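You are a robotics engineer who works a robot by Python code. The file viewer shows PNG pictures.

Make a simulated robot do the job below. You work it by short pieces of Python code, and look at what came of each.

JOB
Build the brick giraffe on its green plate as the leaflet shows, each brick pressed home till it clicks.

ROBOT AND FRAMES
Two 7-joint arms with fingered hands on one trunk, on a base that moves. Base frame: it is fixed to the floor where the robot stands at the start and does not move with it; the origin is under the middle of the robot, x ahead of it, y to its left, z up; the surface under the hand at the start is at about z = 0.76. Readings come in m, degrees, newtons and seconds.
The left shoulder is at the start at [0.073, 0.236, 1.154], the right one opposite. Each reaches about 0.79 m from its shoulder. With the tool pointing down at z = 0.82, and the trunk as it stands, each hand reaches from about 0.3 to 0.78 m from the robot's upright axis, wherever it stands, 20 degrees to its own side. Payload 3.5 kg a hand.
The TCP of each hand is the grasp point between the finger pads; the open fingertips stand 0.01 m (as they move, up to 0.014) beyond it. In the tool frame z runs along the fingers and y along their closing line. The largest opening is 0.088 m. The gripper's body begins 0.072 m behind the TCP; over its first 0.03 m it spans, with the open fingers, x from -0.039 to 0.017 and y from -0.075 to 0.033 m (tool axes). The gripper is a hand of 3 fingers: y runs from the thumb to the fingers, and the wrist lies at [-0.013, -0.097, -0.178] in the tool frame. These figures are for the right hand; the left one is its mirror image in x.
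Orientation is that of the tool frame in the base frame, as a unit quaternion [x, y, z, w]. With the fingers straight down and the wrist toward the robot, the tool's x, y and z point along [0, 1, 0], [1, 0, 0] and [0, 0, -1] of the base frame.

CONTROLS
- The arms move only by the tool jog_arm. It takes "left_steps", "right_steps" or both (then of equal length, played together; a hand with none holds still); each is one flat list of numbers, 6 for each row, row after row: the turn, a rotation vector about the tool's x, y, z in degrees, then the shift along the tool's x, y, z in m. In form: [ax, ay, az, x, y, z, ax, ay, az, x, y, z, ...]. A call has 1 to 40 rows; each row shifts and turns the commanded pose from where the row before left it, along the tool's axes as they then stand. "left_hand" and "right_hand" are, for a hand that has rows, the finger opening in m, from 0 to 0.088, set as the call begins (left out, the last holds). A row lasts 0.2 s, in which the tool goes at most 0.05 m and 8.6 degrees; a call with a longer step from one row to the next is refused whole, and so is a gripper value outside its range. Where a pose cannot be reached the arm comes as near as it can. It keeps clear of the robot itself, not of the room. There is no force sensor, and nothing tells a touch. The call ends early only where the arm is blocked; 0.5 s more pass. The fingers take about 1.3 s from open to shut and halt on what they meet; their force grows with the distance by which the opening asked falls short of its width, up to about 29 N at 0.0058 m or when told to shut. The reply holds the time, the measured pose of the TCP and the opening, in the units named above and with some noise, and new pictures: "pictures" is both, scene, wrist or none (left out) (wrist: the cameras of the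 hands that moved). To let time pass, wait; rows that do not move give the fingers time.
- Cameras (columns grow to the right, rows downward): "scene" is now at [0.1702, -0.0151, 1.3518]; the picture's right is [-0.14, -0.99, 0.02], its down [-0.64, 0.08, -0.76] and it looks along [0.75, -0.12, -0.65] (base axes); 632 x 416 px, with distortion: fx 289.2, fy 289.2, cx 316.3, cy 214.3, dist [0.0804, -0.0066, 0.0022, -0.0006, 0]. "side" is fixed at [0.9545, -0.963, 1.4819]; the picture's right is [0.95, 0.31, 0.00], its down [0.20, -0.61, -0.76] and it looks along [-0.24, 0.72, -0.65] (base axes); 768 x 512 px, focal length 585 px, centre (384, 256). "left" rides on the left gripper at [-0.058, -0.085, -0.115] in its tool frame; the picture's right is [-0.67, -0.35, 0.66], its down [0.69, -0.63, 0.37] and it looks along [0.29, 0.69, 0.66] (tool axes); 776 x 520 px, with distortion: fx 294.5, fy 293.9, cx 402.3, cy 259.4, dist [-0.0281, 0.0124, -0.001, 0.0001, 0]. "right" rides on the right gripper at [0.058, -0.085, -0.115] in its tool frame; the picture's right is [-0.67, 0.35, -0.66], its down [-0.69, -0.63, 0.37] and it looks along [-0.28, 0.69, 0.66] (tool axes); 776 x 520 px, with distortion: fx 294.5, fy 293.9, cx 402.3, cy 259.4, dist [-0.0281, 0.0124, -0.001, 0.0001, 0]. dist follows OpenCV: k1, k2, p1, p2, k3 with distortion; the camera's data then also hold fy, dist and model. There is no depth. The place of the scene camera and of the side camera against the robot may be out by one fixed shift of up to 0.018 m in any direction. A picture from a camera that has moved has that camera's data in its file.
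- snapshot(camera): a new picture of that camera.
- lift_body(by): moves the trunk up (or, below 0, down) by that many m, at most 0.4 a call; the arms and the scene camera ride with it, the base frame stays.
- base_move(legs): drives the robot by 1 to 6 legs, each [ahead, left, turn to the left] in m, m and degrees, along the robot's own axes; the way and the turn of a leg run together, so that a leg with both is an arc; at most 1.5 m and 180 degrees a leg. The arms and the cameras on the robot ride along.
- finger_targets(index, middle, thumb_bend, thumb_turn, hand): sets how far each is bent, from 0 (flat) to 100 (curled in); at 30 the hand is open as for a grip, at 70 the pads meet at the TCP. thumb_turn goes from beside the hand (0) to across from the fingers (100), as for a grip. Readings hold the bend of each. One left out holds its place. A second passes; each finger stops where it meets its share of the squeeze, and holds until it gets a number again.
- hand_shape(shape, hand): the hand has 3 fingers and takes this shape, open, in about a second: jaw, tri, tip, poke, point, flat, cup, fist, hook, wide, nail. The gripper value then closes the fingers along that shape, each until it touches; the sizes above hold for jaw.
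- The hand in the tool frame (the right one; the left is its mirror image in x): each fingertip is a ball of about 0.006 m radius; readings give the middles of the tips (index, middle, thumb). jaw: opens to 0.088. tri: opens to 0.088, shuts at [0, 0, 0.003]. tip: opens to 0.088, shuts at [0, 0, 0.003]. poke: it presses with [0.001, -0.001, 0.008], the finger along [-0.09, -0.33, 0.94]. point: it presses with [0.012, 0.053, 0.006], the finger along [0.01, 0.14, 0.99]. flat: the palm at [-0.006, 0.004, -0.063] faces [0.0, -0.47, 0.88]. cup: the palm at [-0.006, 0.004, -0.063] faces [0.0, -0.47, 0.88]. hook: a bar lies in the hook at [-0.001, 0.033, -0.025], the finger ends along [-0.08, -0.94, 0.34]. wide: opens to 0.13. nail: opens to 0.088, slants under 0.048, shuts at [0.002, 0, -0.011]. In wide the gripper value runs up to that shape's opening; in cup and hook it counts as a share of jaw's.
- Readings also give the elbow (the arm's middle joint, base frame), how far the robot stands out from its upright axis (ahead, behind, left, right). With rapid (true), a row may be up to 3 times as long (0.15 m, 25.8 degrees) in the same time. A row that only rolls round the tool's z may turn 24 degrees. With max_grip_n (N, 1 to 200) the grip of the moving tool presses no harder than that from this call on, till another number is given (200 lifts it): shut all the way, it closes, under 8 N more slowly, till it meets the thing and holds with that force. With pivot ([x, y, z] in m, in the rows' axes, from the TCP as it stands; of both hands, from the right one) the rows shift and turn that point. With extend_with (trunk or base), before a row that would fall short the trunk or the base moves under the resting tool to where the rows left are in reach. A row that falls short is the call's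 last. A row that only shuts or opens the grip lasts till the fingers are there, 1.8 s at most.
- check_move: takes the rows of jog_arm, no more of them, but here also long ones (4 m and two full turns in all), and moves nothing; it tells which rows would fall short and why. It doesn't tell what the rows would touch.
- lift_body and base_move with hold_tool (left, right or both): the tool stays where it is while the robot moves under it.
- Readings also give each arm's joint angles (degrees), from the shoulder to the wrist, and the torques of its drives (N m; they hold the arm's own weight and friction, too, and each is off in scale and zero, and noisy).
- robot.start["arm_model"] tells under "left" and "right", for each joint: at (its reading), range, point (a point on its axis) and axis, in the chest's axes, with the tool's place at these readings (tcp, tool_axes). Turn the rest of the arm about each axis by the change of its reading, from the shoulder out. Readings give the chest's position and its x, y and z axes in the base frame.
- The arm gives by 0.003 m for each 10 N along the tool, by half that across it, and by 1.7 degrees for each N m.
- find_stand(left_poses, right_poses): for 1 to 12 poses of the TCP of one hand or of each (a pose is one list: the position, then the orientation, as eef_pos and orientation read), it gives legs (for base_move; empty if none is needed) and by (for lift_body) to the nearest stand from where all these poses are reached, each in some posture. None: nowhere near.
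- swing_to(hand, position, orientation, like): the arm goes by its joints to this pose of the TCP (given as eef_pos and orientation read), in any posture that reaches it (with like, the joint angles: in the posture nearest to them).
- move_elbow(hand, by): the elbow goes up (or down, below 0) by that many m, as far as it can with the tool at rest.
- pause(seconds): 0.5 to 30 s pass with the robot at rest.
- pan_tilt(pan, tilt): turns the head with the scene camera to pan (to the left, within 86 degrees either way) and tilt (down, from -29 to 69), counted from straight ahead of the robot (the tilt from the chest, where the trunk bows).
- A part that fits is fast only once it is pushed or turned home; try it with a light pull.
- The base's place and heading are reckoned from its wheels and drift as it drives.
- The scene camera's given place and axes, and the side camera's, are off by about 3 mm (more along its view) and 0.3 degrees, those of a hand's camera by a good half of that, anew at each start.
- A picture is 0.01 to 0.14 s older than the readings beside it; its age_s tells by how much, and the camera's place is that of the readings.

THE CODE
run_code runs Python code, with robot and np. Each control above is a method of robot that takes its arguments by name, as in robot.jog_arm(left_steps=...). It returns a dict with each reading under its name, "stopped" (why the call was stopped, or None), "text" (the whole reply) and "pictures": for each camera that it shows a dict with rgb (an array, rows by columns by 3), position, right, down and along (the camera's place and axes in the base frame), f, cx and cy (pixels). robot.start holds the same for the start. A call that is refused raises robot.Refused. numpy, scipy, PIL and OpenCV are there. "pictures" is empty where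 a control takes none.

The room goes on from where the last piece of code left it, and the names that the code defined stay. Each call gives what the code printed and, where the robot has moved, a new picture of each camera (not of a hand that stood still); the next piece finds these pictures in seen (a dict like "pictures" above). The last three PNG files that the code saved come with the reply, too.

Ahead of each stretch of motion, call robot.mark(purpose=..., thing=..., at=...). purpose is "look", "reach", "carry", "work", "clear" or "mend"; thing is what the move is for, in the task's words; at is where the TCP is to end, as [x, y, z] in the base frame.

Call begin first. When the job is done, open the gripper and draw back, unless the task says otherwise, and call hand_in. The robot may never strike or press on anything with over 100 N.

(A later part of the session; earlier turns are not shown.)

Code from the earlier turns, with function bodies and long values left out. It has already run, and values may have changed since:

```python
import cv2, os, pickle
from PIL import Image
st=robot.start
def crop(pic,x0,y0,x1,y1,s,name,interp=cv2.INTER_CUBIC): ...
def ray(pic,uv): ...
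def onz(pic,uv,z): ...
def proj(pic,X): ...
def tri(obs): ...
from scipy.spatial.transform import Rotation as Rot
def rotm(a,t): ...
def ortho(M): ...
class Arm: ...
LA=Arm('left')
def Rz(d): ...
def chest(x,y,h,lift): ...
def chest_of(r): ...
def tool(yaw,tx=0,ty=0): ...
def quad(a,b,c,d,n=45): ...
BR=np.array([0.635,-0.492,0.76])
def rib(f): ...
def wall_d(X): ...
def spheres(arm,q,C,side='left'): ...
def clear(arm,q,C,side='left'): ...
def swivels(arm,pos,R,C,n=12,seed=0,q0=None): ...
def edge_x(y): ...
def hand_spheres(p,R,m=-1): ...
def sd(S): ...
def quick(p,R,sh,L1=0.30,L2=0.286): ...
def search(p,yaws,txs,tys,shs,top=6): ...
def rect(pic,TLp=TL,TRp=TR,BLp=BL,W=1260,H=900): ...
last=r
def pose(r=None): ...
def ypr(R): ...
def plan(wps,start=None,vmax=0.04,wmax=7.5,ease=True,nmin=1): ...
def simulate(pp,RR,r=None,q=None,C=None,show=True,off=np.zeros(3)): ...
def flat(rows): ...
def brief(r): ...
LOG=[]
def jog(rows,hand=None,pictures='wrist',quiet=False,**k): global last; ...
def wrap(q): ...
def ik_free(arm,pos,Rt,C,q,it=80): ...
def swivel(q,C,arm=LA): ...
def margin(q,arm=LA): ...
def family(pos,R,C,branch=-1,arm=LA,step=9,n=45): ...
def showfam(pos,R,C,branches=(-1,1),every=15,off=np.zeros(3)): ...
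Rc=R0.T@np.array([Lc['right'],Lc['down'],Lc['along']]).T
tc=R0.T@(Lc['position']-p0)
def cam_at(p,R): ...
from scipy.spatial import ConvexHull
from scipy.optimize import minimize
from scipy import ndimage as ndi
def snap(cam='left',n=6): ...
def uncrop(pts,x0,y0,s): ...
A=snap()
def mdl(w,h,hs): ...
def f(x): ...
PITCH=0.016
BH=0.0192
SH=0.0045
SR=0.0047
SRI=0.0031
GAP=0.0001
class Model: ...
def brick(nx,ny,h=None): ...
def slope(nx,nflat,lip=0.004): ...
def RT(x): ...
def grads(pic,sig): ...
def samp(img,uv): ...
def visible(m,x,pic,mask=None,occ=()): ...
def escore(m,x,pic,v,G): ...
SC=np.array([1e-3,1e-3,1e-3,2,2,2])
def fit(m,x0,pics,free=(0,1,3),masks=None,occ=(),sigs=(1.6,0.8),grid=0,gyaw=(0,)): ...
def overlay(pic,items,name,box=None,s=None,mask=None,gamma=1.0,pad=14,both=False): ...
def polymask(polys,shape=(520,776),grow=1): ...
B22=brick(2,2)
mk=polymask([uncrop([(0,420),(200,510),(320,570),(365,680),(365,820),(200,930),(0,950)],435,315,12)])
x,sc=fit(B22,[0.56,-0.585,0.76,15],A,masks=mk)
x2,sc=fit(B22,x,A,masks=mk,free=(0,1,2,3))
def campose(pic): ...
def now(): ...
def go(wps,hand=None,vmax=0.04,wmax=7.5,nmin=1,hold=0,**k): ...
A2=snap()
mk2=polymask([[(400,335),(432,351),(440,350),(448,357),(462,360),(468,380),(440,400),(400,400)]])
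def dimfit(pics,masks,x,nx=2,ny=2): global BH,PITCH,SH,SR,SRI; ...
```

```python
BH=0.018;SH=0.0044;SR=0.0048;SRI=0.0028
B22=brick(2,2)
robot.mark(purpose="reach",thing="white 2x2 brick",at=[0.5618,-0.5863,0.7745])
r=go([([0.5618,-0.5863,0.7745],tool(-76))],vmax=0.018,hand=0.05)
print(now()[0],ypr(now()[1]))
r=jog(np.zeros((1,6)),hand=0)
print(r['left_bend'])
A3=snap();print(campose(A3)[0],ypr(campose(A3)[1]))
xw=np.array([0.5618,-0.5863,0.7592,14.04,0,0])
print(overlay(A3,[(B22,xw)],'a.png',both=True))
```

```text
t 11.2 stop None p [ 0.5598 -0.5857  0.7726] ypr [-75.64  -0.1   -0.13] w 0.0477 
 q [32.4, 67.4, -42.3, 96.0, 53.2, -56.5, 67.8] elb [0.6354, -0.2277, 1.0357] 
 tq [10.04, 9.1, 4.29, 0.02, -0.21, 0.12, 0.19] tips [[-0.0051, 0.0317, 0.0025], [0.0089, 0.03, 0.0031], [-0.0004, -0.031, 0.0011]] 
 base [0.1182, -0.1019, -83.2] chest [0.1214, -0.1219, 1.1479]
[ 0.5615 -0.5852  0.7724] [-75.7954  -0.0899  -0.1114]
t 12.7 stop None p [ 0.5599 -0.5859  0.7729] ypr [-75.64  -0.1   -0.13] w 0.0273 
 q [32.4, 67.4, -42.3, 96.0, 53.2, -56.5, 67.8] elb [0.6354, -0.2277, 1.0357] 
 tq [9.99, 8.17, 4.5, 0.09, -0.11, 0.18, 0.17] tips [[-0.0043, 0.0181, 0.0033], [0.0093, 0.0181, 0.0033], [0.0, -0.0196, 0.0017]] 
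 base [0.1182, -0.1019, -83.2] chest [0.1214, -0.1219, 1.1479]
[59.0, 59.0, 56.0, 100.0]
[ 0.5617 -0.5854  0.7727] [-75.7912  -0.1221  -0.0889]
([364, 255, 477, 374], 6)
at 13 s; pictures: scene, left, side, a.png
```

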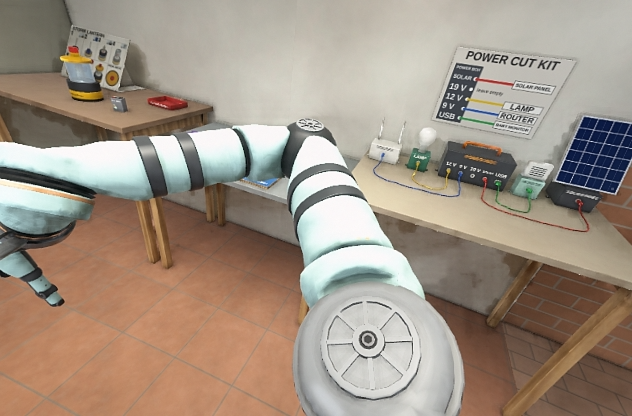

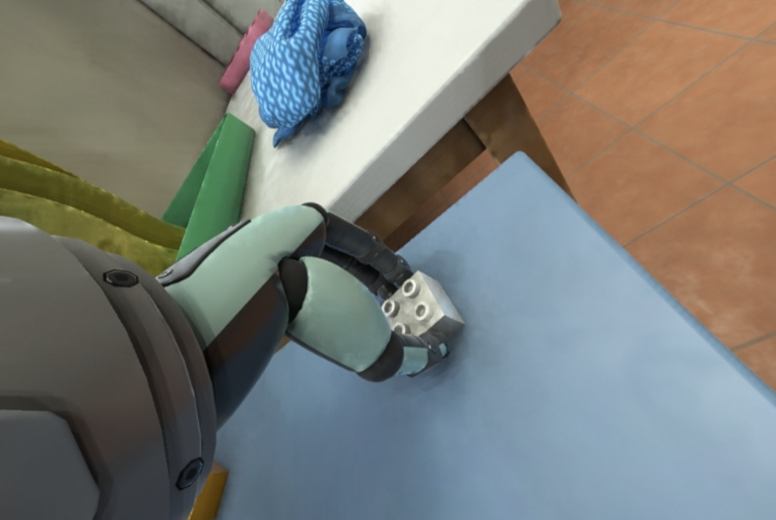

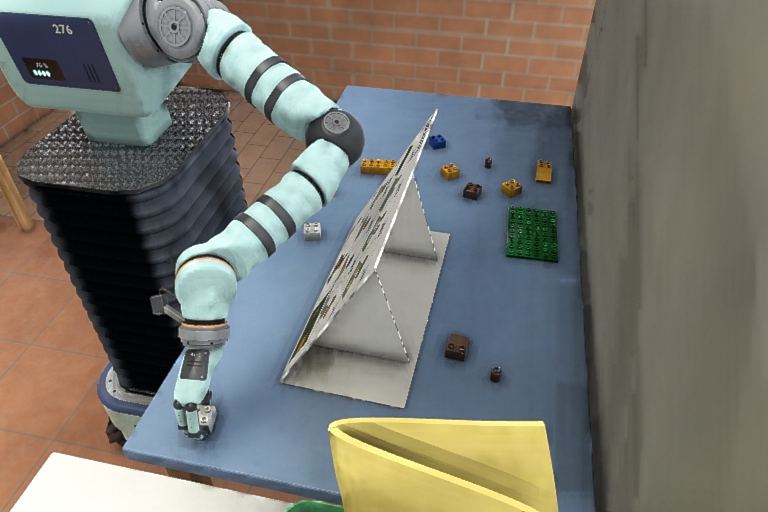

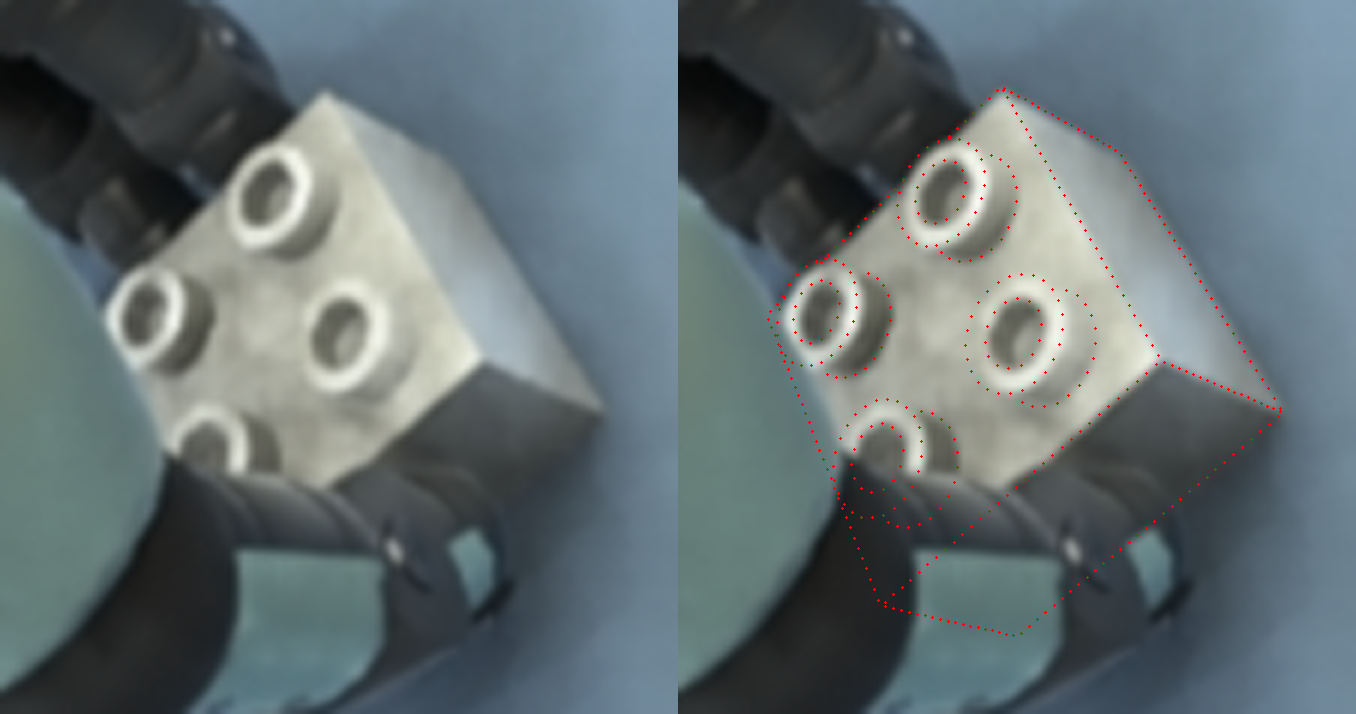

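```python
HM32=polymask([uncrop([(0,170),(100,300),(170,450),(230,475),(330,485),(380,460),(440,462),(490,500),(515,590),(470,660),(300,714),(0,714)],364,255,6),[(200,200),(330,250),(366,286),(366,372),(380,385),(200,420)]],grow=2)
xa,sc=fit(B22,xw,A3,masks=HM32,free=(0,1,3));print(xa,sc)
xb,sc=fit(B22,xa,A3,masks=HM32,free=range(6));print(xb,sc)
def to_tool(x,pic):
    p,R=campose(pic);Rb,t=RT(x);return R.T@(t-p),R.T@Rb
def from_tool(h,p,R):
    e=Rot.from_matrix(R@h[1]).as_euler('ZYX',degrees=True);return np.r_[p+R@h[0],e]
H=to_tool(xa,A3);print(H)
for rr in LOG: print(swivel(np.array(rr['left_joint angles']),chest_of(rr)))
CMD=list(now());CMD[0]=CMD[0]+[0,0,0.0003]
def apply_rows(rows):
    for w in np.array(rows).reshape(-1,6):
        CMD[0]=CMD[0]+CMD[1]@w[3:];CMD[1]=CMD[1]@Rot.from_rotvec(np.radians(w[:3])).as_matrix()
def jog(rows,hand=None,pictures='wrist',quiet=False,**k):
    global last
    a=dict(left_steps=flat(rows),pictures=pictures,**k)
    if hand is not None:a['left_hand']=float(hand)
    r=robot.jog_arm(**a);last=r;LOG.append(r);apply_rows(rows)
    if not quiet:brief(r)
    p,R=now()
    print(' cam-pose',p,np.round(ypr(R),2),'| err mm',np.round((p-CMD[0])*1000,1),'deg',np.round(np.degrees(Rot.from_matrix(R@CMD[1].T).as_rotvec()),2),'sw %.0f'%swivel(np.array(r['left_joint angles']),chest_of(r)))
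    if r['stopped']: print(r['text'])
    return r
def go(wps,hand=None,vmax=0.04,wmax=7.5,nmin=1,hold=0,**k):
    rows,pp,RR=plan(wps,start=tuple(CMD),vmax=vmax,wmax=wmax,nmin=nmin)
    if hold: rows=np.vstack([rows,np.zeros((hold,6))])
    return jog(rows,hand=hand,**k)
def dry(wps,every=2,off=np.zeros(3),**k):
    rows,pp,RR=plan(wps,start=tuple(CMD),**k)
    idx=sorted(set(list(range(0,len(pp),every))+[len(pp)-1]))
    q=simulate(pp[idx],RR[idx],off=off);print(len(rows),robot.check_move(left_steps=flat(rows))['text'].split('\n')[0:3]);return q
def base(legs,**k):
    global last
    C0_=chest_of(last);b0=np.array(last['robot x, y, heading'])
    r=robot.base_move(legs=legs,**k);last=r;LOG.append(r);b1=np.array(r['robot x, y, heading'])
    Rd=Rz(b1[2]-b0[2]);CMD[0]=Rd@(CMD[0]-np.r_[b0[:2],0])+np.r_[b1[:2],0];CMD[1]=Rd@CMD[1]
    brief(r);return r
def leg_to(x,y,h=None):
    b=np.array(last['robot x, y, heading']);th=0 if h is None else h-b[2]
    d=Rz(-b[2]-th/2)@np.array([x-b[0],y-b[1],0]);k=1 if abs(th)<1e-6 else np.radians(th/2)/np.sin(np.radians(th/2))
    return [float(d[0]*k),float(d[1]*k),float(th)]
w=[([0.5617,-0.585,0.80],tool(-76)),([0.50,-0.50,0.96],tool(-70))]
qs=dry(w)
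for f in np.linspace(0,1,6):
    C=chest(0.118+0.047*f,-0.102+0.31*f,-83.5,0);print(np.round(clear(LA,qs[-1],C),3))
# column edge toward the table, from the side picture
print(onz(seen['side'],[(216,92),(226,108),(190,87),(163,171),(130,190),(20,170)],0.895))
crop(seen['side'],0,60,300,400,3,'a.png')
```

```text
[ 0.5615 -0.5859  0.7592 14.0589  0.      0.    ] 0.9894937471827598
[ 0.5624 -0.5867  0.7579 14.1149 -0.242   0.404 ] 1.0103517736631185
(array([-0.0002,  0.0004,  0.0135]), array([[ 1.    ,  0.0026, -0.0016],
       [ 0.0026, -1.    ,  0.0021],
       [-0.0015, -0.0021, -1.    ]]))
92.45664556696399
91.87014261715602
92.750375487381
92.74923202312274
[ 0.562 -0.585  0.773] [ 33.  67. -43.  95.  53. -56.  67.] e0.0000 elb [ 0.63 -0.23  1.03] clr [0.068 0.38 ]
[ 0.559 -0.581  0.832] [ 35.  74. -40. 103.  61. -63.  71.] e0.0000 elb [ 0.65 -0.22  1.07] clr [0.073 0.367]
[ 0.539 -0.553  0.9  ] [ 36.  82. -36. 116.  70. -74.  82.] e0.0000 elb [ 0.66 -0.21  1.11] clr [0.085 0.353]
[ 0.506 -0.509  0.952] [ 38.  91. -33. 131.  78. -83.  96.] e0.0000 elb [ 0.66 -0.19  1.16] clr [0.113 0.347]
[ 0.5  -0.5   0.96] [ 38.  93. -32. 133.  79. -84.  98.] e0.0000 elb [ 0.66 -0.19  1.17] clr [0.119 0.346]
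7 ['every row is in reach', 'left fingertips at the last pose, as now bent (base frame): [[0.501, -0.519, 0.957], [0.514, -0.515, 0.957], [0.492, -0.482, 0.958]]']
[0.12  0.348]
[0.112 0.332]
[0.105 0.316]
[0.113 0.3  ]
[0.134 0.284]
[0.141 0.268]
[[ 0.185   0.1299  0.895 ]
 [ 0.2484  0.0649  0.895 ]
 [ 0.1128  0.1347  0.895 ]
 [ 0.2684 -0.2018  0.895 ]
 [ 0.2495 -0.2748  0.895 ]
 [ 0.0117 -0.2827  0.895 ]]
at 13 s; pictures: scene, side, a.png
```

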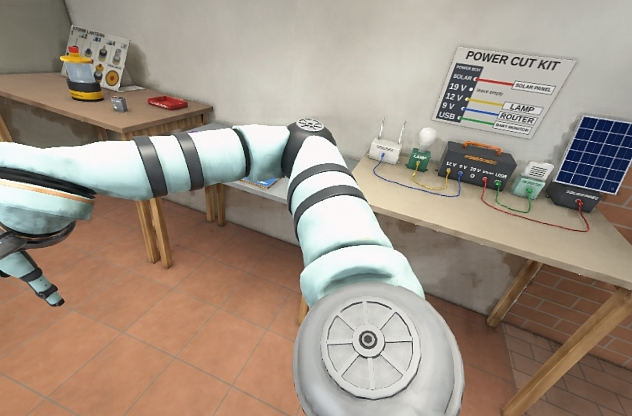

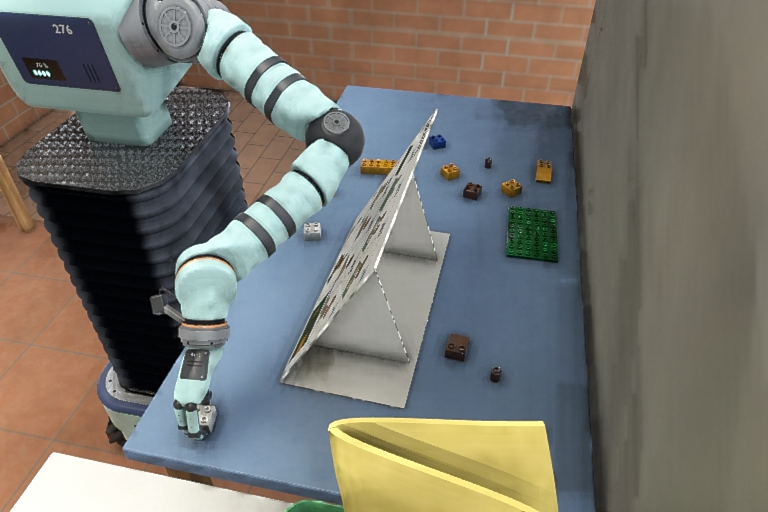

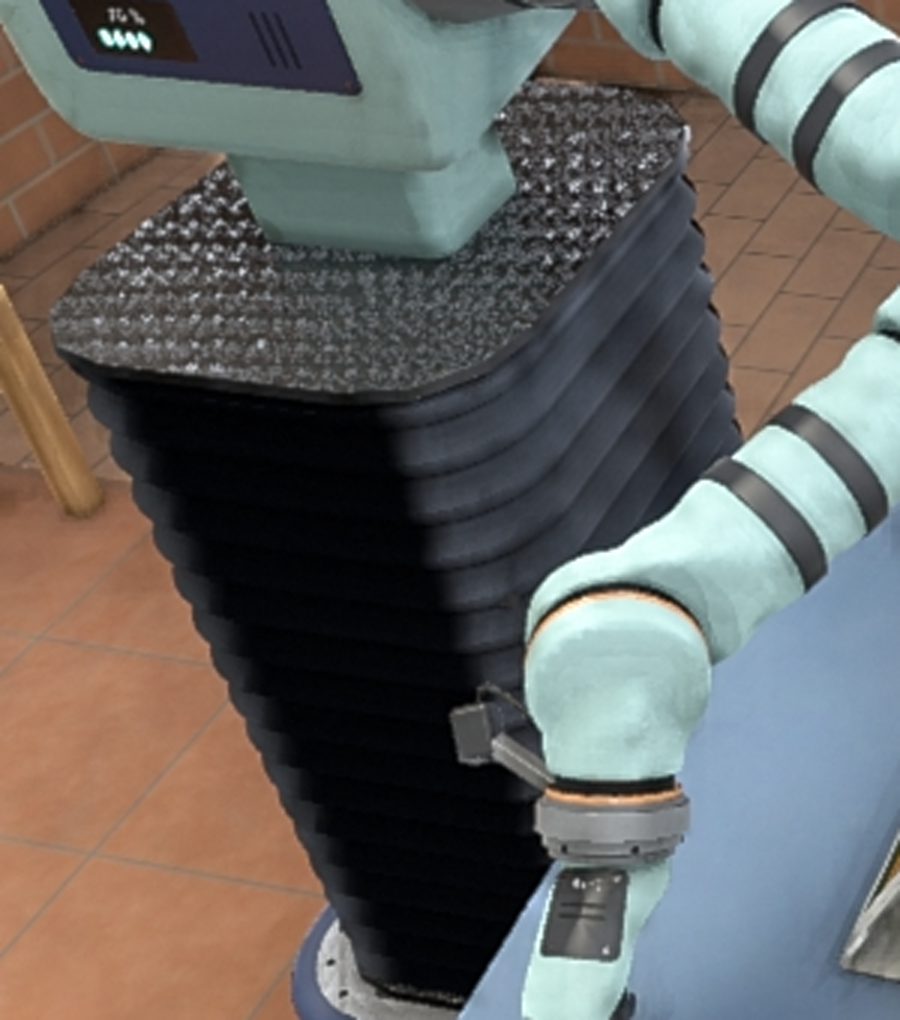

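```python
robot.mark(purpose="carry",thing="white 2x2 brick",at=[0.545,-0.19,0.96])
r=go(w)
A4=snap()
x4,sc=fit(B22,from_tool(H,*campose(A4)),A4,masks=HM32,free=(0,1,3));print(to_tool(x4,A4),sc)
r=base([leg_to(0.163,0.21,-83.9)])
print(now()[0],CMD[0])
```

```text
t 14.6 stop None p [ 0.4999 -0.5013  0.9602] ypr [-70.19   0.02  -0.11] w 0.0206 
 q [38.5, 93.3, -32.6, 133.8, 79.4, -83.9, 98.4] elb [0.6646, -0.1848, 1.1718] 
 tq [8.44, 7.66, 4.09, -1.31, -0.21, 0.12, 0.14] tips [[-0.0097, 0.0162, 0.0024], [0.0093, 0.0181, 0.0033], [-0.0001, -0.021, 0.0023]] 
 base [0.1182, -0.1019, -83.2] chest [0.1214, -0.1217, 1.1479]
 cam-pose [ 0.4999 -0.5003  0.9595] [-70.28  -0.05   0.06] | err mm [-0.1 -0.3 -0.5] deg [-0.03 -0.07 -0.28] sw 84
(array([-0.0014, -0.0005,  0.0135]), array([[ 0.995 ,  0.1003, -0.0017],
       [ 0.1003, -0.995 ,  0.0019],
       [-0.0015, -0.002 , -1.    ]])) 1.1082082289455097
t 17.3 stop None p [ 0.5396 -0.1958  0.9594] ypr [-71.   0.   0.] w 0.0214 
 q [38.5, 93.2, -32.6, 133.6, 79.5, -83.9, 98.2] elb [0.7094, 0.1178, 1.1726] 
 tq [8.4, 7.51, 3.89, -1.45, -0.21, -0.01, 0.12] tips [[-0.0067, 0.0168, 0.0038], [0.0081, 0.0199, 0.0035], [0.0053, -0.0179, 0.0005]] 
 base [0.1661, 0.2017, -84.0] chest [0.1677, 0.1878, 1.1482]
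[ 0.5423 -0.1962  0.9613] [ 0.5423 -0.2017  0.96  ]
at 17 s; pictures: scene, right, left, side
```

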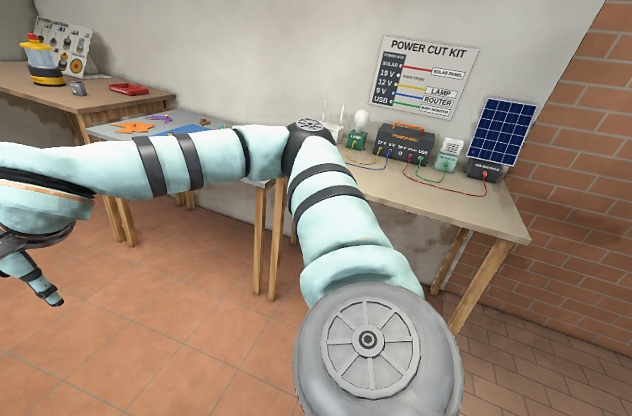

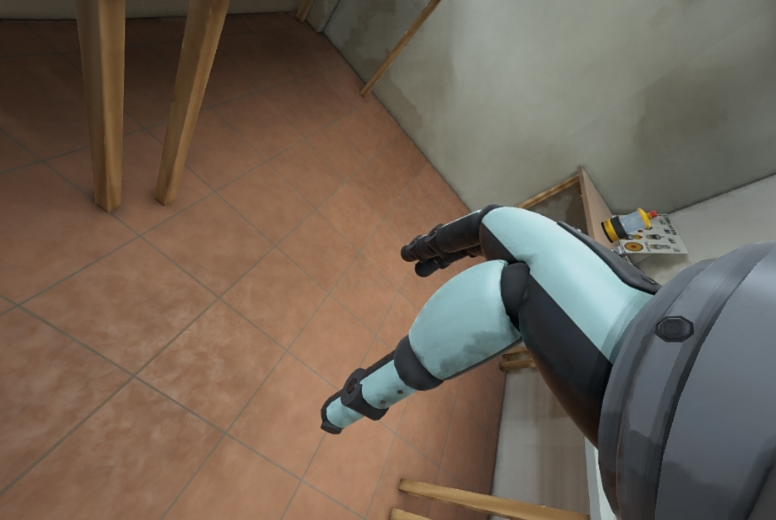

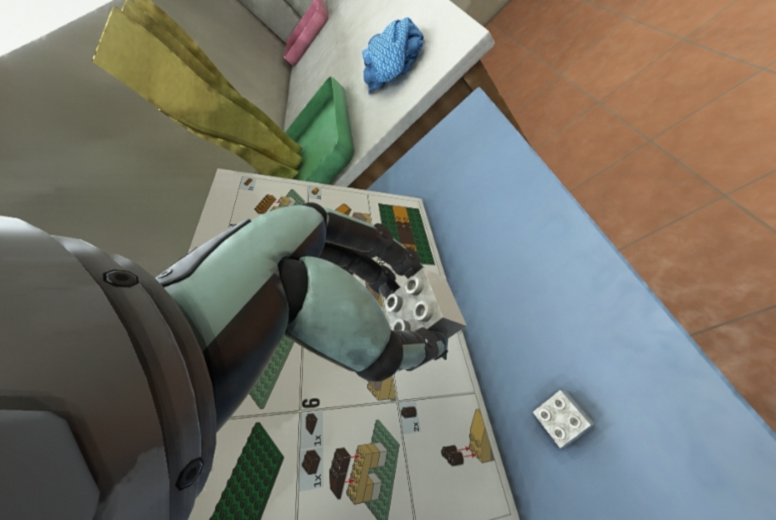

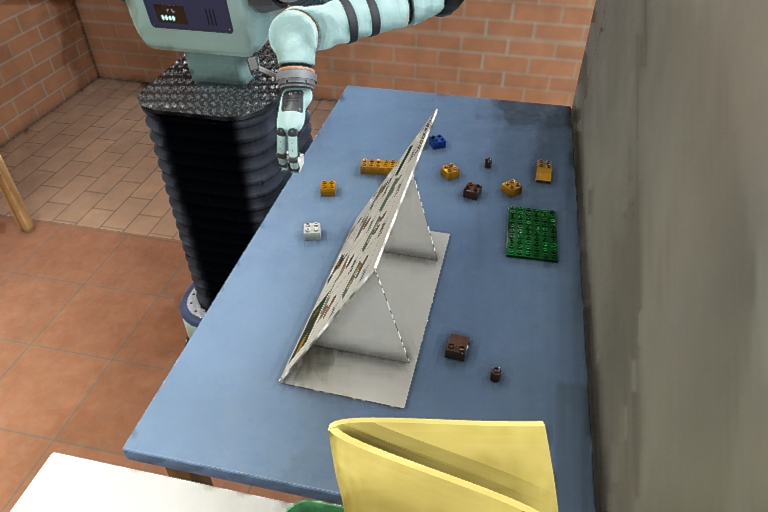

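```python
A5=snap();print(campose(A5)[0],ypr(campose(A5)[1]),A5['spread'])
for Ak in (A4,A5):
    x4,sc=fit(B22,from_tool(H,*campose(Ak)),Ak,masks=HM32,free=(0,1,3,4,5),grid=0.003,gyaw=(-8,-4,0,4,8));x4,sc=fit(B22,x4,Ak,masks=HM32,free=range(6));h=to_tool(x4,Ak);print(h[0],x4[3:]-ypr(campose(Ak)[1])*[1,0,0],sc)
    overlay(Ak,[(B22,x4)],'a.png' if Ak is A4 else 'b.png',box=[350,245,480,385],both=True)
print(last['left_bend'],LOG[-2]['left_bend'])
```

```text
[ 0.5423 -0.1962  0.9613] [-71.0941  -0.0201  -0.0305] [0. 0. 0.]
[-0.0015  0.      0.0144] [84.0243  1.1049  0.111 ] 1.1442664542638836
[-0.0028  0.001   0.0143] [82.439   3.9904  1.847 ] 1.0372590806776947
[59.0, 58.0, 60.0, 100.0] [61.0, 59.0, 58.0, 100.0]
at 17 s; pictures: a.png, b.png
```

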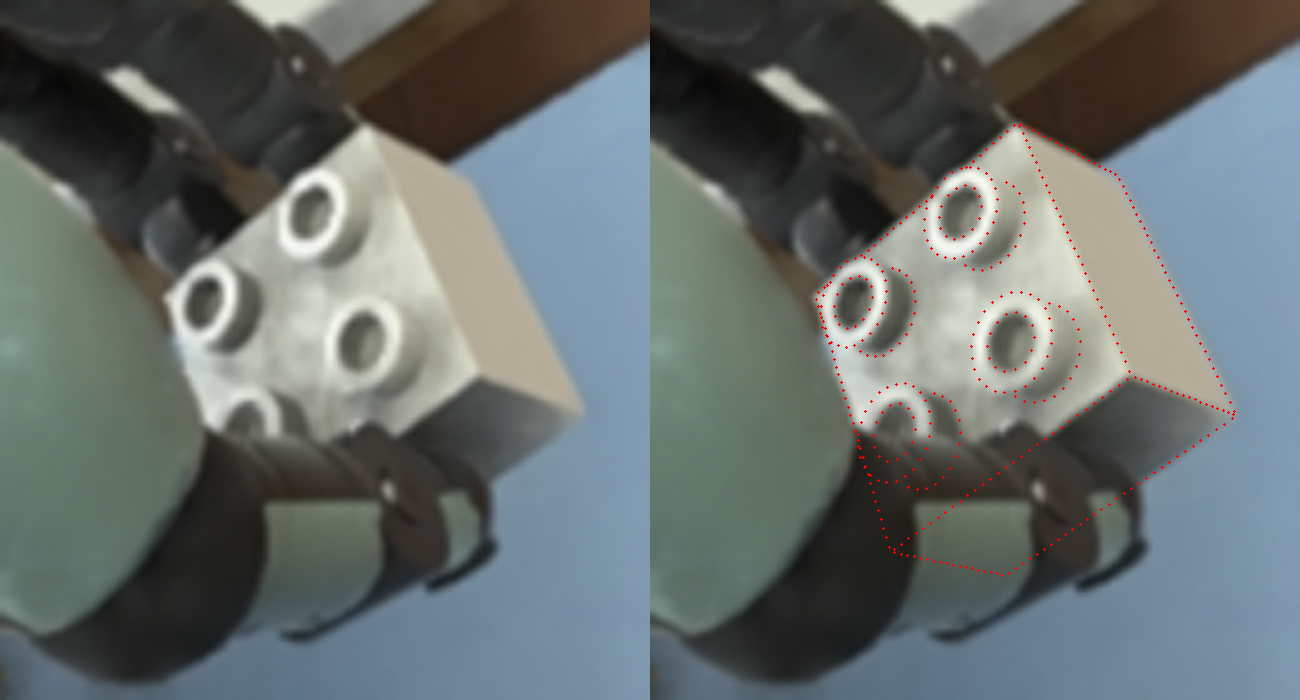

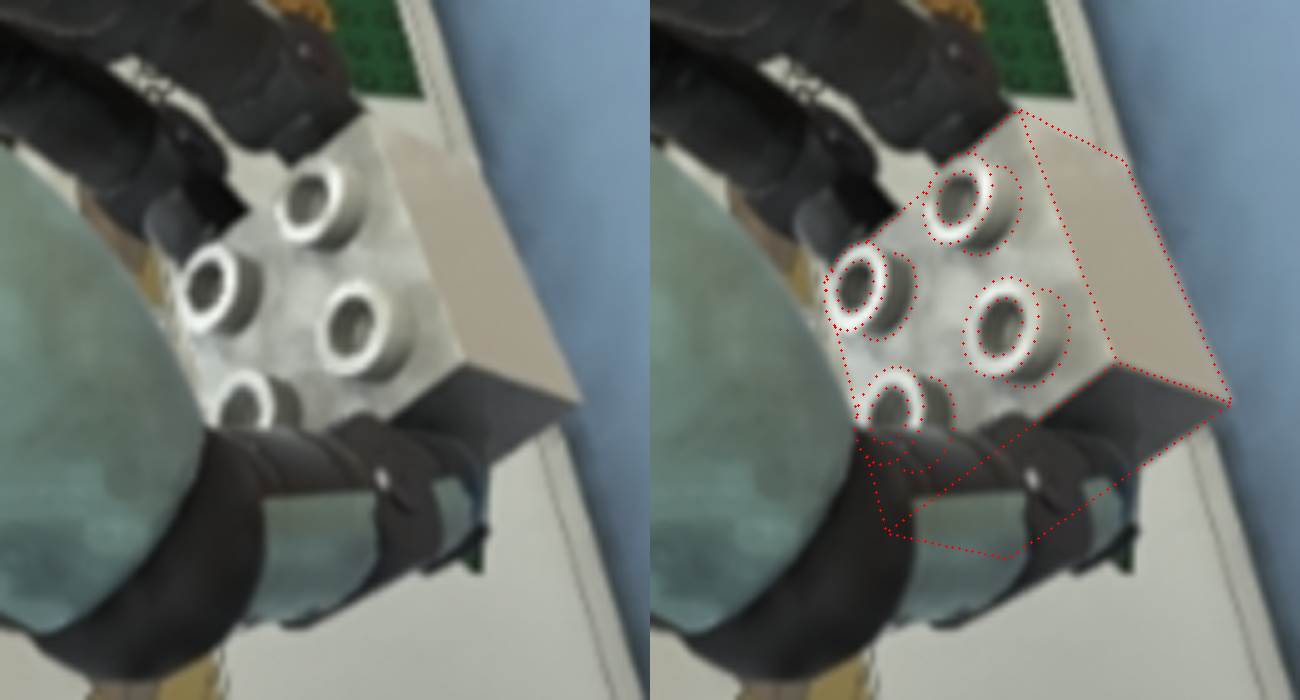

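```python
g=onz(A5,(560,417),0.778);print(g)
xw1,sc=fit(B22,[g[0],g[1],0.759,20],A5,grid=0.003,gyaw=np.arange(-40,50,6));print(xw1,sc)
xw1,sc=fit(B22,xw1,A5,free=(0,1,2,3));print(xw1,sc)
overlay(A5,[(B22,xw1)],'a.png')
print('leaflet',onz(A5,[(421,199)],0.76),BR)
CMD=list(now())
w=[([0.59,-0.07,0.91],tool(-68)),([0.69,0.05,0.885],tool(-50)),([0.82,0.075,0.87],tool(-15)),([0.91,0.04,0.85],tool(5))]
qs=dry(w)
```

```text
[ 0.5402 -0.1485  0.778 ]
[ 0.5411 -0.1481  0.759  22.8133  0.      0.    ] 0.9668568410293409
[ 0.5415 -0.1482  0.7576 22.8602  0.      0.    ] 0.9686047199079302
leaflet [ 0.638  -0.4987  0.76  ] [ 0.635 -0.492  0.76 ]
[ 0.542 -0.196  0.961] [ 39.  93. -33. 133.  79. -84.  97.] e0.0000 elb [0.71 0.12 1.17] clr [0.143 0.269]
[ 0.557 -0.145  0.937] [ 24. 106. -30. 141.  68. -68. 103.] e0.0000 elb [0.7  0.16 1.22] clr [0.115 0.27 ]
[ 0.585 -0.08   0.913] [  8. 129. -37. 141.  34. -44. 126.] e0.0513 elb [0.66 0.17 1.32] clr [0.044 0.314]
[ 0.623 -0.016  0.898] [ 11. 137. -59. 141.   6. -41. 149.] e0.0787 elb [0.64 0.18 1.35] clr [-0.014  0.319]
[0.672 0.04  0.888] [ 16. 137. -79. 141. -13. -39. 163.] e0.0388 elb [0.64 0.2  1.35] clr [0.058 0.29 ]
[0.726 0.062 0.88 ] [ 16. 136. -82. 138.  -8. -38. 169.] e0.0000 elb [0.64 0.2  1.34] clr [0.094 0.26 ]
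[0.778 0.072 0.875] [ 13. 133. -79. 129.   5. -34. 168.] e0.0000 elb [0.65 0.19 1.33] clr [0.104 0.201]
[0.835 0.073 0.867] [  5. 129. -70. 118.  26. -30. 161.] e0.0000 elb [0.66 0.18 1.31] clr [0.071 0.141]
[0.899 0.046 0.853] [-11. 121. -47.  99.  66. -33. 136.] e0.0000 elb [0.68 0.16 1.27] clr [0.071 0.079]
[0.91 0.04 0.85] [-12. 118. -44.  95.  72. -37. 130.] e0.0000 elb [0.69 0.17 1.26] clr [0.076 0.069]
17 ['left hand would fall short: row 5, 6 (row 5: joint 1, 4 at its end (1 is at the shoulder); short by 0.008 m and 1.0 degrees; another posture of the arm reaches the last pose; with extend_with the robot looks for a place from which the rows are in reach)', 'left fingertips at the last pose, as now bent (base frame): [[0.925, 0.037, 0.844], [0.927, 0.052, 0.845], [0.889, 0.045, 0.847]]']
at 17 s; pictures: scene, side, a.png
```

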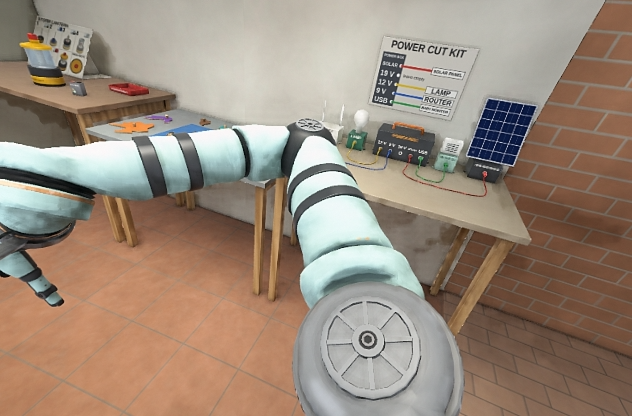

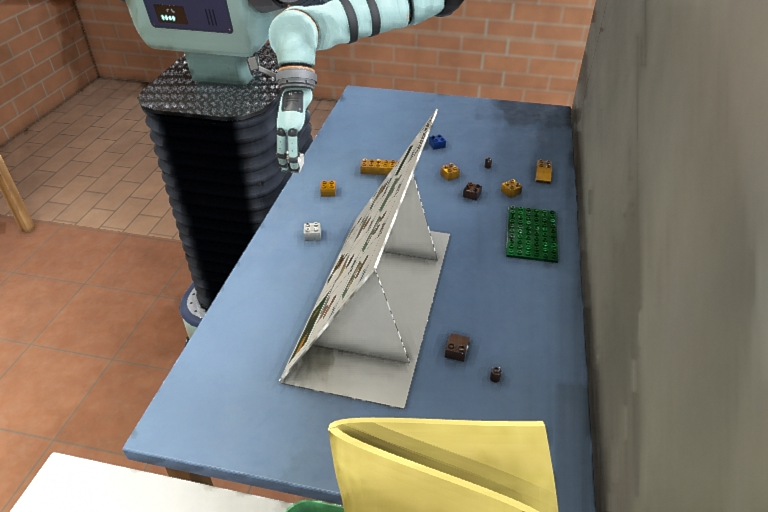

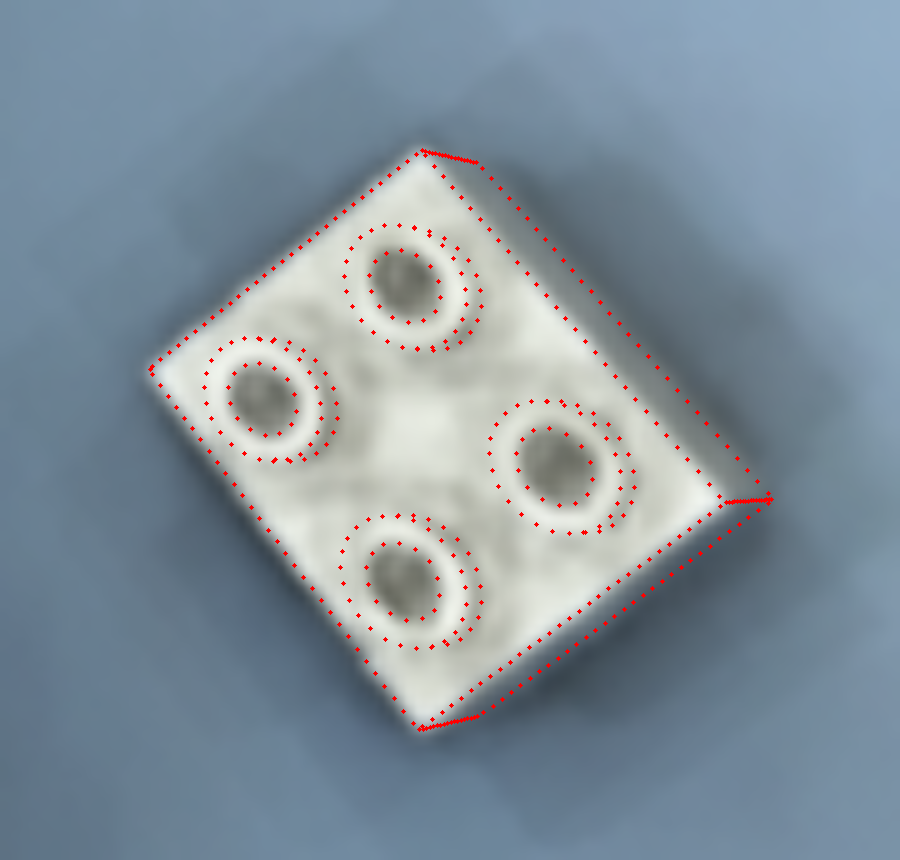

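```python
w=[([0.555,-0.10,0.875],tool(-66)),([0.605,0.015,0.83],tool(-50)),([0.74,0.065,0.83],tool(-22)),([0.905,0.04,0.845],tool(5))]
qs=dry(w)
print([round(swivel(q,chest_of(last))) for q in qs])
c=cam_at(np.array([0.905,0.04,0.845]),tool(5))
print(proj(c,[[0.889,0.07,0.765],[0.986,0.082,0.765],[1.005,-0.075,0.765],[0.91,-0.087,0.765]]))
```

```text
[ 0.542 -0.196  0.961] [ 39.  93. -33. 133.  79. -84.  97.] e0.0000 elb [0.71 0.12 1.17] clr [0.143 0.269]
[ 0.545 -0.155  0.916] [ 27.  97. -34. 139.  66. -78. 106.] e0.0000 elb [0.71 0.14 1.18] clr [0.115 0.264]
[ 0.557 -0.092  0.871] [  4. 103. -29. 141.  47. -72. 119.] e0.0380 elb [0.71 0.17 1.19] clr [0.047 0.262]
[ 0.58  -0.023  0.84 ] [-26. 112. -19. 141.  26. -70. 145.] e0.0641 elb [0.7  0.17 1.23] clr [-0.015  0.273]
[0.626 0.03  0.83 ] [-27. 122. -34. 141.  14. -69. 169.] e0.0537 elb [0.68 0.15 1.27] clr [0.046 0.291]
[0.698 0.06  0.83 ] [ 10. 122. -75. 140.  12. -58. 169.] e0.0015 elb [0.68 0.18 1.28] clr [0.099 0.284]
[0.776 0.064 0.831] [ 10. 123. -73. 127.  24. -46. 166.] e0.0000 elb [0.68 0.18 1.28] clr [0.074 0.201]
[0.854 0.055 0.838] [  7. 121. -65. 110.  47. -38. 149.] e0.0000 elb [0.68 0.18 1.27] clr [0.055 0.123]
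[0.905 0.04  0.845] [  6. 116. -59.  96.  70. -40. 131.] e0.0000 elb [0.69 0.18 1.25] clr [0.074 0.074]
16 ['left hand would fall short: row 4, 5, 6 (row 4: joint 4 at its end (1 is at the shoulder); short by 0.009 m and 1.0 degrees; another posture of the arm reaches the last pose; with extend_with the robot looks for a place from which the rows are in reach)', 'left fingertips at the last pose, as now bent (base frame): [[0.921, 0.036, 0.839], [0.922, 0.052, 0.84], [0.885, 0.045, 0.842]]']
[84, 77, 64, 41, 18, 17, 18, 21, 27]
[[462.5542 384.1094]
 [408.3074 289.5979]
 [540.8456 153.9794]
 [659.9964 213.726 ]]
at 17 s; pictures: scene, side
```

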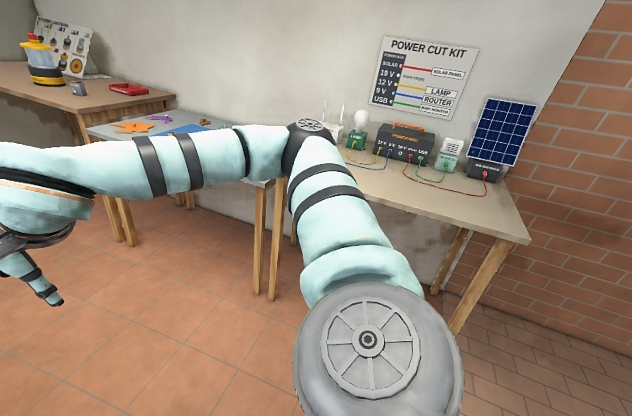

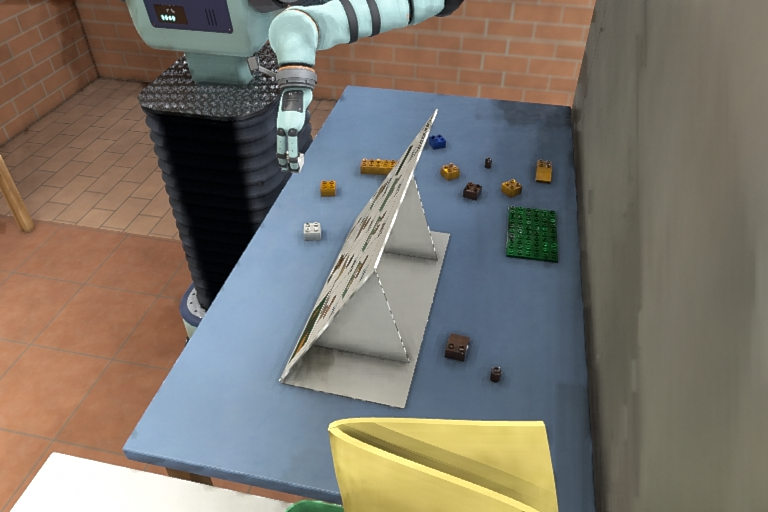

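```python
w=[([0.625,-0.115,0.975],tool(-70)),([0.70,0.0,0.975],tool(-62)),([0.80,0.06,0.925],tool(-30)),([0.905,0.04,0.845],tool(5))]
qs=dry(w,off=np.array([-0.004,0.005,0]))
print([round(swivel(q,chest_of(last))) for q in qs])
print([round(np.linalg.norm(np.subtract(*LA.fk(q,chest_of(last))[2][[1,5]])),3) for q in qs])
```

```text
[ 0.542 -0.196  0.961] [ 39.  93. -33. 133.  79. -84.  97.] e0.0000 elb [0.71 0.12 1.17] clr [0.146 0.272]
[ 0.586 -0.157  0.971] [ 24. 116. -29. 135.  75. -56.  92.] e0.0000 elb [0.69 0.17 1.27] clr [0.11  0.288]
[ 0.637 -0.099  0.975] [ 27. 137. -49. 138.  61. -26.  91.] e0.0000 elb [0.63 0.21 1.35] clr [0.063 0.339]
[ 0.675 -0.033  0.975] [ 39. 144. -72. 140.  51. -16.  86.] e0.0142 elb [0.61 0.25 1.36] clr [0.026 0.343]
[0.721 0.018 0.971] [ 44. 144. -86. 137.  50. -12.  84.] e0.0482 elb [0.61 0.27 1.35] clr [0.021 0.309]
[0.766 0.051 0.947] [ 51. 144. -97. 132.  45. -20.  97.] e0.0222 elb [0.62 0.28 1.33] clr [0.076 0.238]
[0.811 0.06  0.918] [  57.  139. -104.  124.   47.  -30.  109.] e0.0000 elb [0.64 0.28 1.31] clr [0.096 0.174]
[0.855 0.057 0.887] [  60.  130. -107.  114.   54.  -38.  120.] e0.0000 elb [0.67 0.25 1.28] clr [0.061 0.127]
[0.898 0.044 0.852] [  60.  118. -108.  100.   65.  -44.  128.] e0.0000 elb [0.69 0.2  1.25] clr [0.069 0.084]
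[0.905 0.04  0.845] [  60.  115. -108.   97.   67.  -45.  128.] e0.0000 elb [0.7  0.19 1.24] clr [0.076 0.077]
17 ['every row is in reach', 'left fingertips at the last pose, as now bent (base frame): [[0.92, 0.036, 0.84], [0.922, 0.052, 0.841], [0.884, 0.045, 0.843]]']
[84, 62, 41, 37, 36, 37, 38, 37, 35, 34]
[np.float64(0.288), np.float64(0.278), np.float64(0.266), np.float64(0.256), np.float64(0.269), np.float64(0.294), np.float64(0.328), np.float64(0.369), np.float64(0.422), np.float64(0.433)]
at 17 s; pictures: scene, side
```

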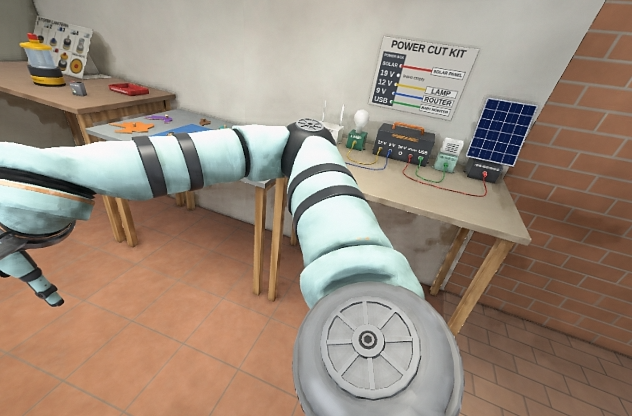

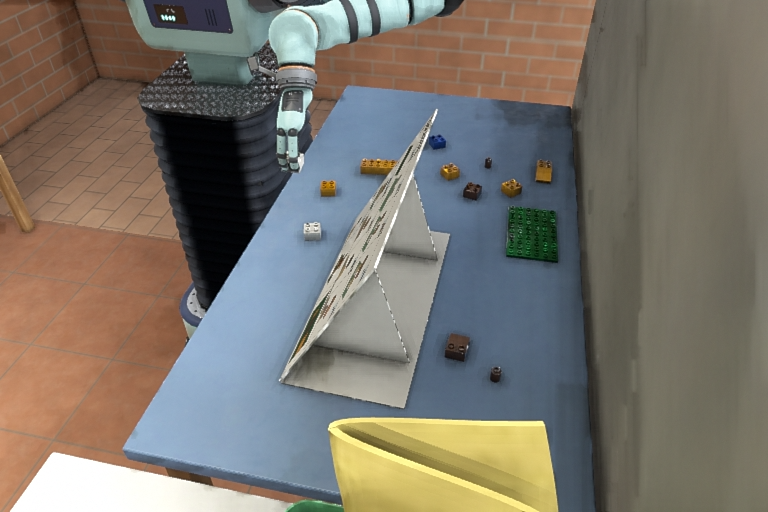

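```python
def ik_sw(pos,Rt,C,q,sw,it=60,arm=LA):
    q=np.array(q,float)
    for k in range(it):
        p,R,pts,J=arm.jac(q,C)
        e=np.r_[pos-p,0.2*Rot.from_matrix(Rt@R.T).as_rotvec()];J=J.copy();J[3:]*=0.2
        s0=swivel(q,C);g=np.array([wrap(swivel(q+np.eye(7)[i]*0.1,C)-s0)/0.1 for i in range(4)]+[0,0,0])
        es=np.radians(wrap(sw-s0))
        if np.linalg.norm(e)<3e-5 and abs(es)<0.01: break
        Ja=np.vstack([J,0.05*g]);ea=np.r_[e,0.05*es]
        dq=np.degrees(Ja.T@np.linalg.solve(Ja@Ja.T+(1e-6+0.02*ea@ea)*np.eye(7),ea));m=np.abs(dq).max()
        if m>15:dq*=15/m
        q=q+dq
    return q,np.linalg.norm(e)
def sim2(wps,C,q,start,sw=None,every=2,off=np.zeros(3),**k):
    rows,pp,RR=plan(wps,start=start,**k);idx=sorted(set(list(range(0,len(pp),every))+[len(pp)-1]))
    sw=swivel(q,C) if sw is None else sw
    for i in idx:
        s_=sw if np.isscalar(sw) else sw[0]+(sw[1]-sw[0])*i/(len(pp)-1)
        q,e=ik_sw(pp[i],RR[i],C,q,s_)
        print(np.round(pp[i],3),np.round(q),'m%4.0f e%.3f'%(margin(q),e),'elb',np.round(LA.fk(q,C)[2][3],2),'clr',np.round(clear(LA,q,(C[0],C[1]+off)),3))
    return q
Cn=chest_of(last);C8=(Cn[0],Cn[1]+[0,0,0.08]);qn=np.array(last['left_joint angles'])
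w=[([0.565,-0.09,0.90],tool(-66)),([0.625,0.015,0.845],tool(-52)),([0.75,0.065,0.835],tool(-25)),([0.905,0.04,0.845],tool(5))]
q=sim2(w,C8,qn,(CMD[0]+[0,0,0.08],CMD[1]),off=np.array([-0.004,0.005,0]))
for p,y in [([0.95,-0.035,0.775],7),([0.95,-0.035,0.93],7),([0.51,0.007,0.81],-75),([0.6,0.127,0.81],-80),([0.944,0.224,0.775],7)]:
    qq,e=ik_sw(np.array(p),tool(y),C8,q,75);print(p,np.round(qq),round(margin(qq)),round(e,4))
```

```text
[ 0.542 -0.196  1.041] [ 39.  93. -33. 133.  79. -83.  97.] m  11 e0.000 elb [0.71 0.12 1.25] clr [0.185 0.272]
[ 0.545 -0.167  0.988] [ 22.  90. -27. 136.  67. -82. 102.] m   8 e0.000 elb [0.71 0.14 1.22] clr [0.154 0.267]
[ 0.556 -0.12   0.927] [  1.  84. -19. 138.  50. -79. 103.] m   6 e0.000 elb [0.71 0.19 1.18] clr [0.11  0.263]
[ 0.576 -0.061  0.88 ] [-21.  76. -11. 138.  35. -75. 102.] m   6 e0.000 elb [0.69 0.26 1.15] clr [0.063 0.272]
[0.612 0.001 0.849] [-39.  63.   1. 136.  26. -67.  94.] m   8 e0.000 elb [0.65 0.34 1.13] clr [0.034 0.304]
[0.67  0.043 0.839] [-46.  55.  10. 130.  27. -64.  93.] m  14 e0.000 elb [0.62 0.38 1.13] clr [0.074 0.322]
[0.743 0.065 0.835] [-46.  54.  16. 120.  34. -65.  97.] m  20 e0.000 elb [0.62 0.38 1.13] clr [0.11  0.241]
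[0.817 0.062 0.837] [-39.  60.  17. 107.  43. -69. 105.] m  27 e0.000 elb [0.65 0.34 1.14] clr [0.066 0.164]
[0.892 0.045 0.843] [-28.  68.  13.  90.  53. -73. 111.] m  38 e0.000 elb [0.68 0.29 1.14] clr [0.069 0.089]
[0.905 0.04  0.845] [-25.  69.  11.  86.  55. -73. 111.] m  41 e0.000 elb [0.68 0.28 1.14] clr [0.076 0.077]
[0.95, -0.035, 0.775] [ 14.  69. -31.  49.  59. -56. 105.] 47 0.0
[0.95, -0.035, 0.93] [ -7.  87.  -5.  74.  75. -75. 109.] 59 0.0
[0.51, 0.007, 0.81] [-24.  70. -32. 138.   5. -65. 101.] 6 0.0
[0.6, 0.127, 0.81] [-60.  34.  14. 127.  55. -29.  -0.] 6 0.0
[0.944, 0.224, 0.775] [-37.  57.  16.  68.  47. -42.  88.] 29 0.0
at 17 s; pictures: none, as the robot has not moved
```

```python
def lift(by,**k):
    global last
    z0=last['chest position'][2];r=robot.lift_body(by=by,**k);last=r;LOG.append(r)
    if 'hold_tool' not in k: CMD[0]=CMD[0]+[0,0,r['chest position'][2]-z0]
    brief(r);print(now()[0]-CMD[0]);return r
def inhand(m,h,pic=None,mask=None,name=None,box=[350,245,480,385],grid=0.002,free=range(6),gamma=1.0):
    pic=pic or snap();p,R=campose(pic)
    x,sc=fit(m,from_tool(h,p,R),pic,masks=mask,free=(0,1,3,4,5),grid=grid,gyaw=(-4,0,4))
    x,sc=fit(m,x,pic,masks=mask,free=free,sigs=(1.0,0.7));h=to_tool(x,pic)
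    print('inhand',np.round(h[0]*1000,2),'rot',np.round(Rot.from_matrix(h[1]@np.diag([1,-1,-1])).as_euler('ZYX',degrees=True),2),'score %.3f'%sc)
    if name:overlay(pic,[(m,x)],name,box=box,both=True,gamma=gamma)
    return h
H=to_tool(x4,A5)
robot.mark(purpose="carry",thing="white 2x2 brick",at=[0.905,0.04,0.845])
r=jog(np.zeros((1,6)),hand=0,max_grip_n=10,pictures='none')
r=lift(0.08)
H=inhand(B22,H,mask=HM32,name='a.png')
w=[([0.565,-0.09,0.90],tool(-66)),([0.62,0.025,0.845],tool(-52)),([0.75,0.07,0.835],tool(-25)),([0.905,0.04,0.845],tool(5))]
rows,pp,RR=plan(w,start=tuple(CMD));print(robot.check_move(left_steps=flat(rows))['text'])
```

```text
t 18.7 stop None p [ 0.54   -0.1939  0.9597] ypr [-71.   0.   0.] w 0.0256 
 q [38.2, 93.6, -32.5, 133.9, 79.4, -83.6, 98.3] elb [0.7077, 0.1203, 1.1726] 
 tq [8.31, 7.63, 3.99, -1.43, -0.23, 0.0, 0.15] tips [[-0.0038, 0.0186, 0.0041], [0.0089, 0.0179, 0.0021], [0.0003, -0.0204, 0.0022]] 
 base [0.1661, 0.2016, -84.0] chest [0.1676, 0.1874, 1.1482]
 cam-pose [ 0.5413 -0.1946  0.9591] [-71.08  -0.08  -0.  ] | err mm [-1.   1.6 -2.2] deg [-0.04 -0.05  0.01] sw 84
t 20.2 stop None p [ 0.5405 -0.1959  1.0374] ypr [-70.89   0.47  -0.04] w 0.0249 
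 q [40.7, 87.6, -38.7, 128.4, 79.0, -85.4, 95.7] elb [0.7039, 0.1207, 1.2371] 
 tq [9.29, 7.77, 4.55, -0.79, -0.2, 0.01, 0.16] tips [[-0.0038, 0.0186, 0.0041], [0.009, 0.0176, 0.0032], [0.0003, -0.0204, 0.0022]] 
 base [0.166, 0.2016, -84.0] chest [0.1646, 0.213, 1.2287]
[-0.0008  0.0004 -0.0028]
inhand [ 0.79  0.94 14.7 ] rot [-2.05 -0.58  0.87] score 1.060
every row is in reach
left fingertips at the last pose, as now bent (base frame): [[0.921, 0.039, 0.839], [0.919, 0.052, 0.84], [0.882, 0.04, 0.841]]
at 20 s; pictures: scene, right, left, side, a.png
```

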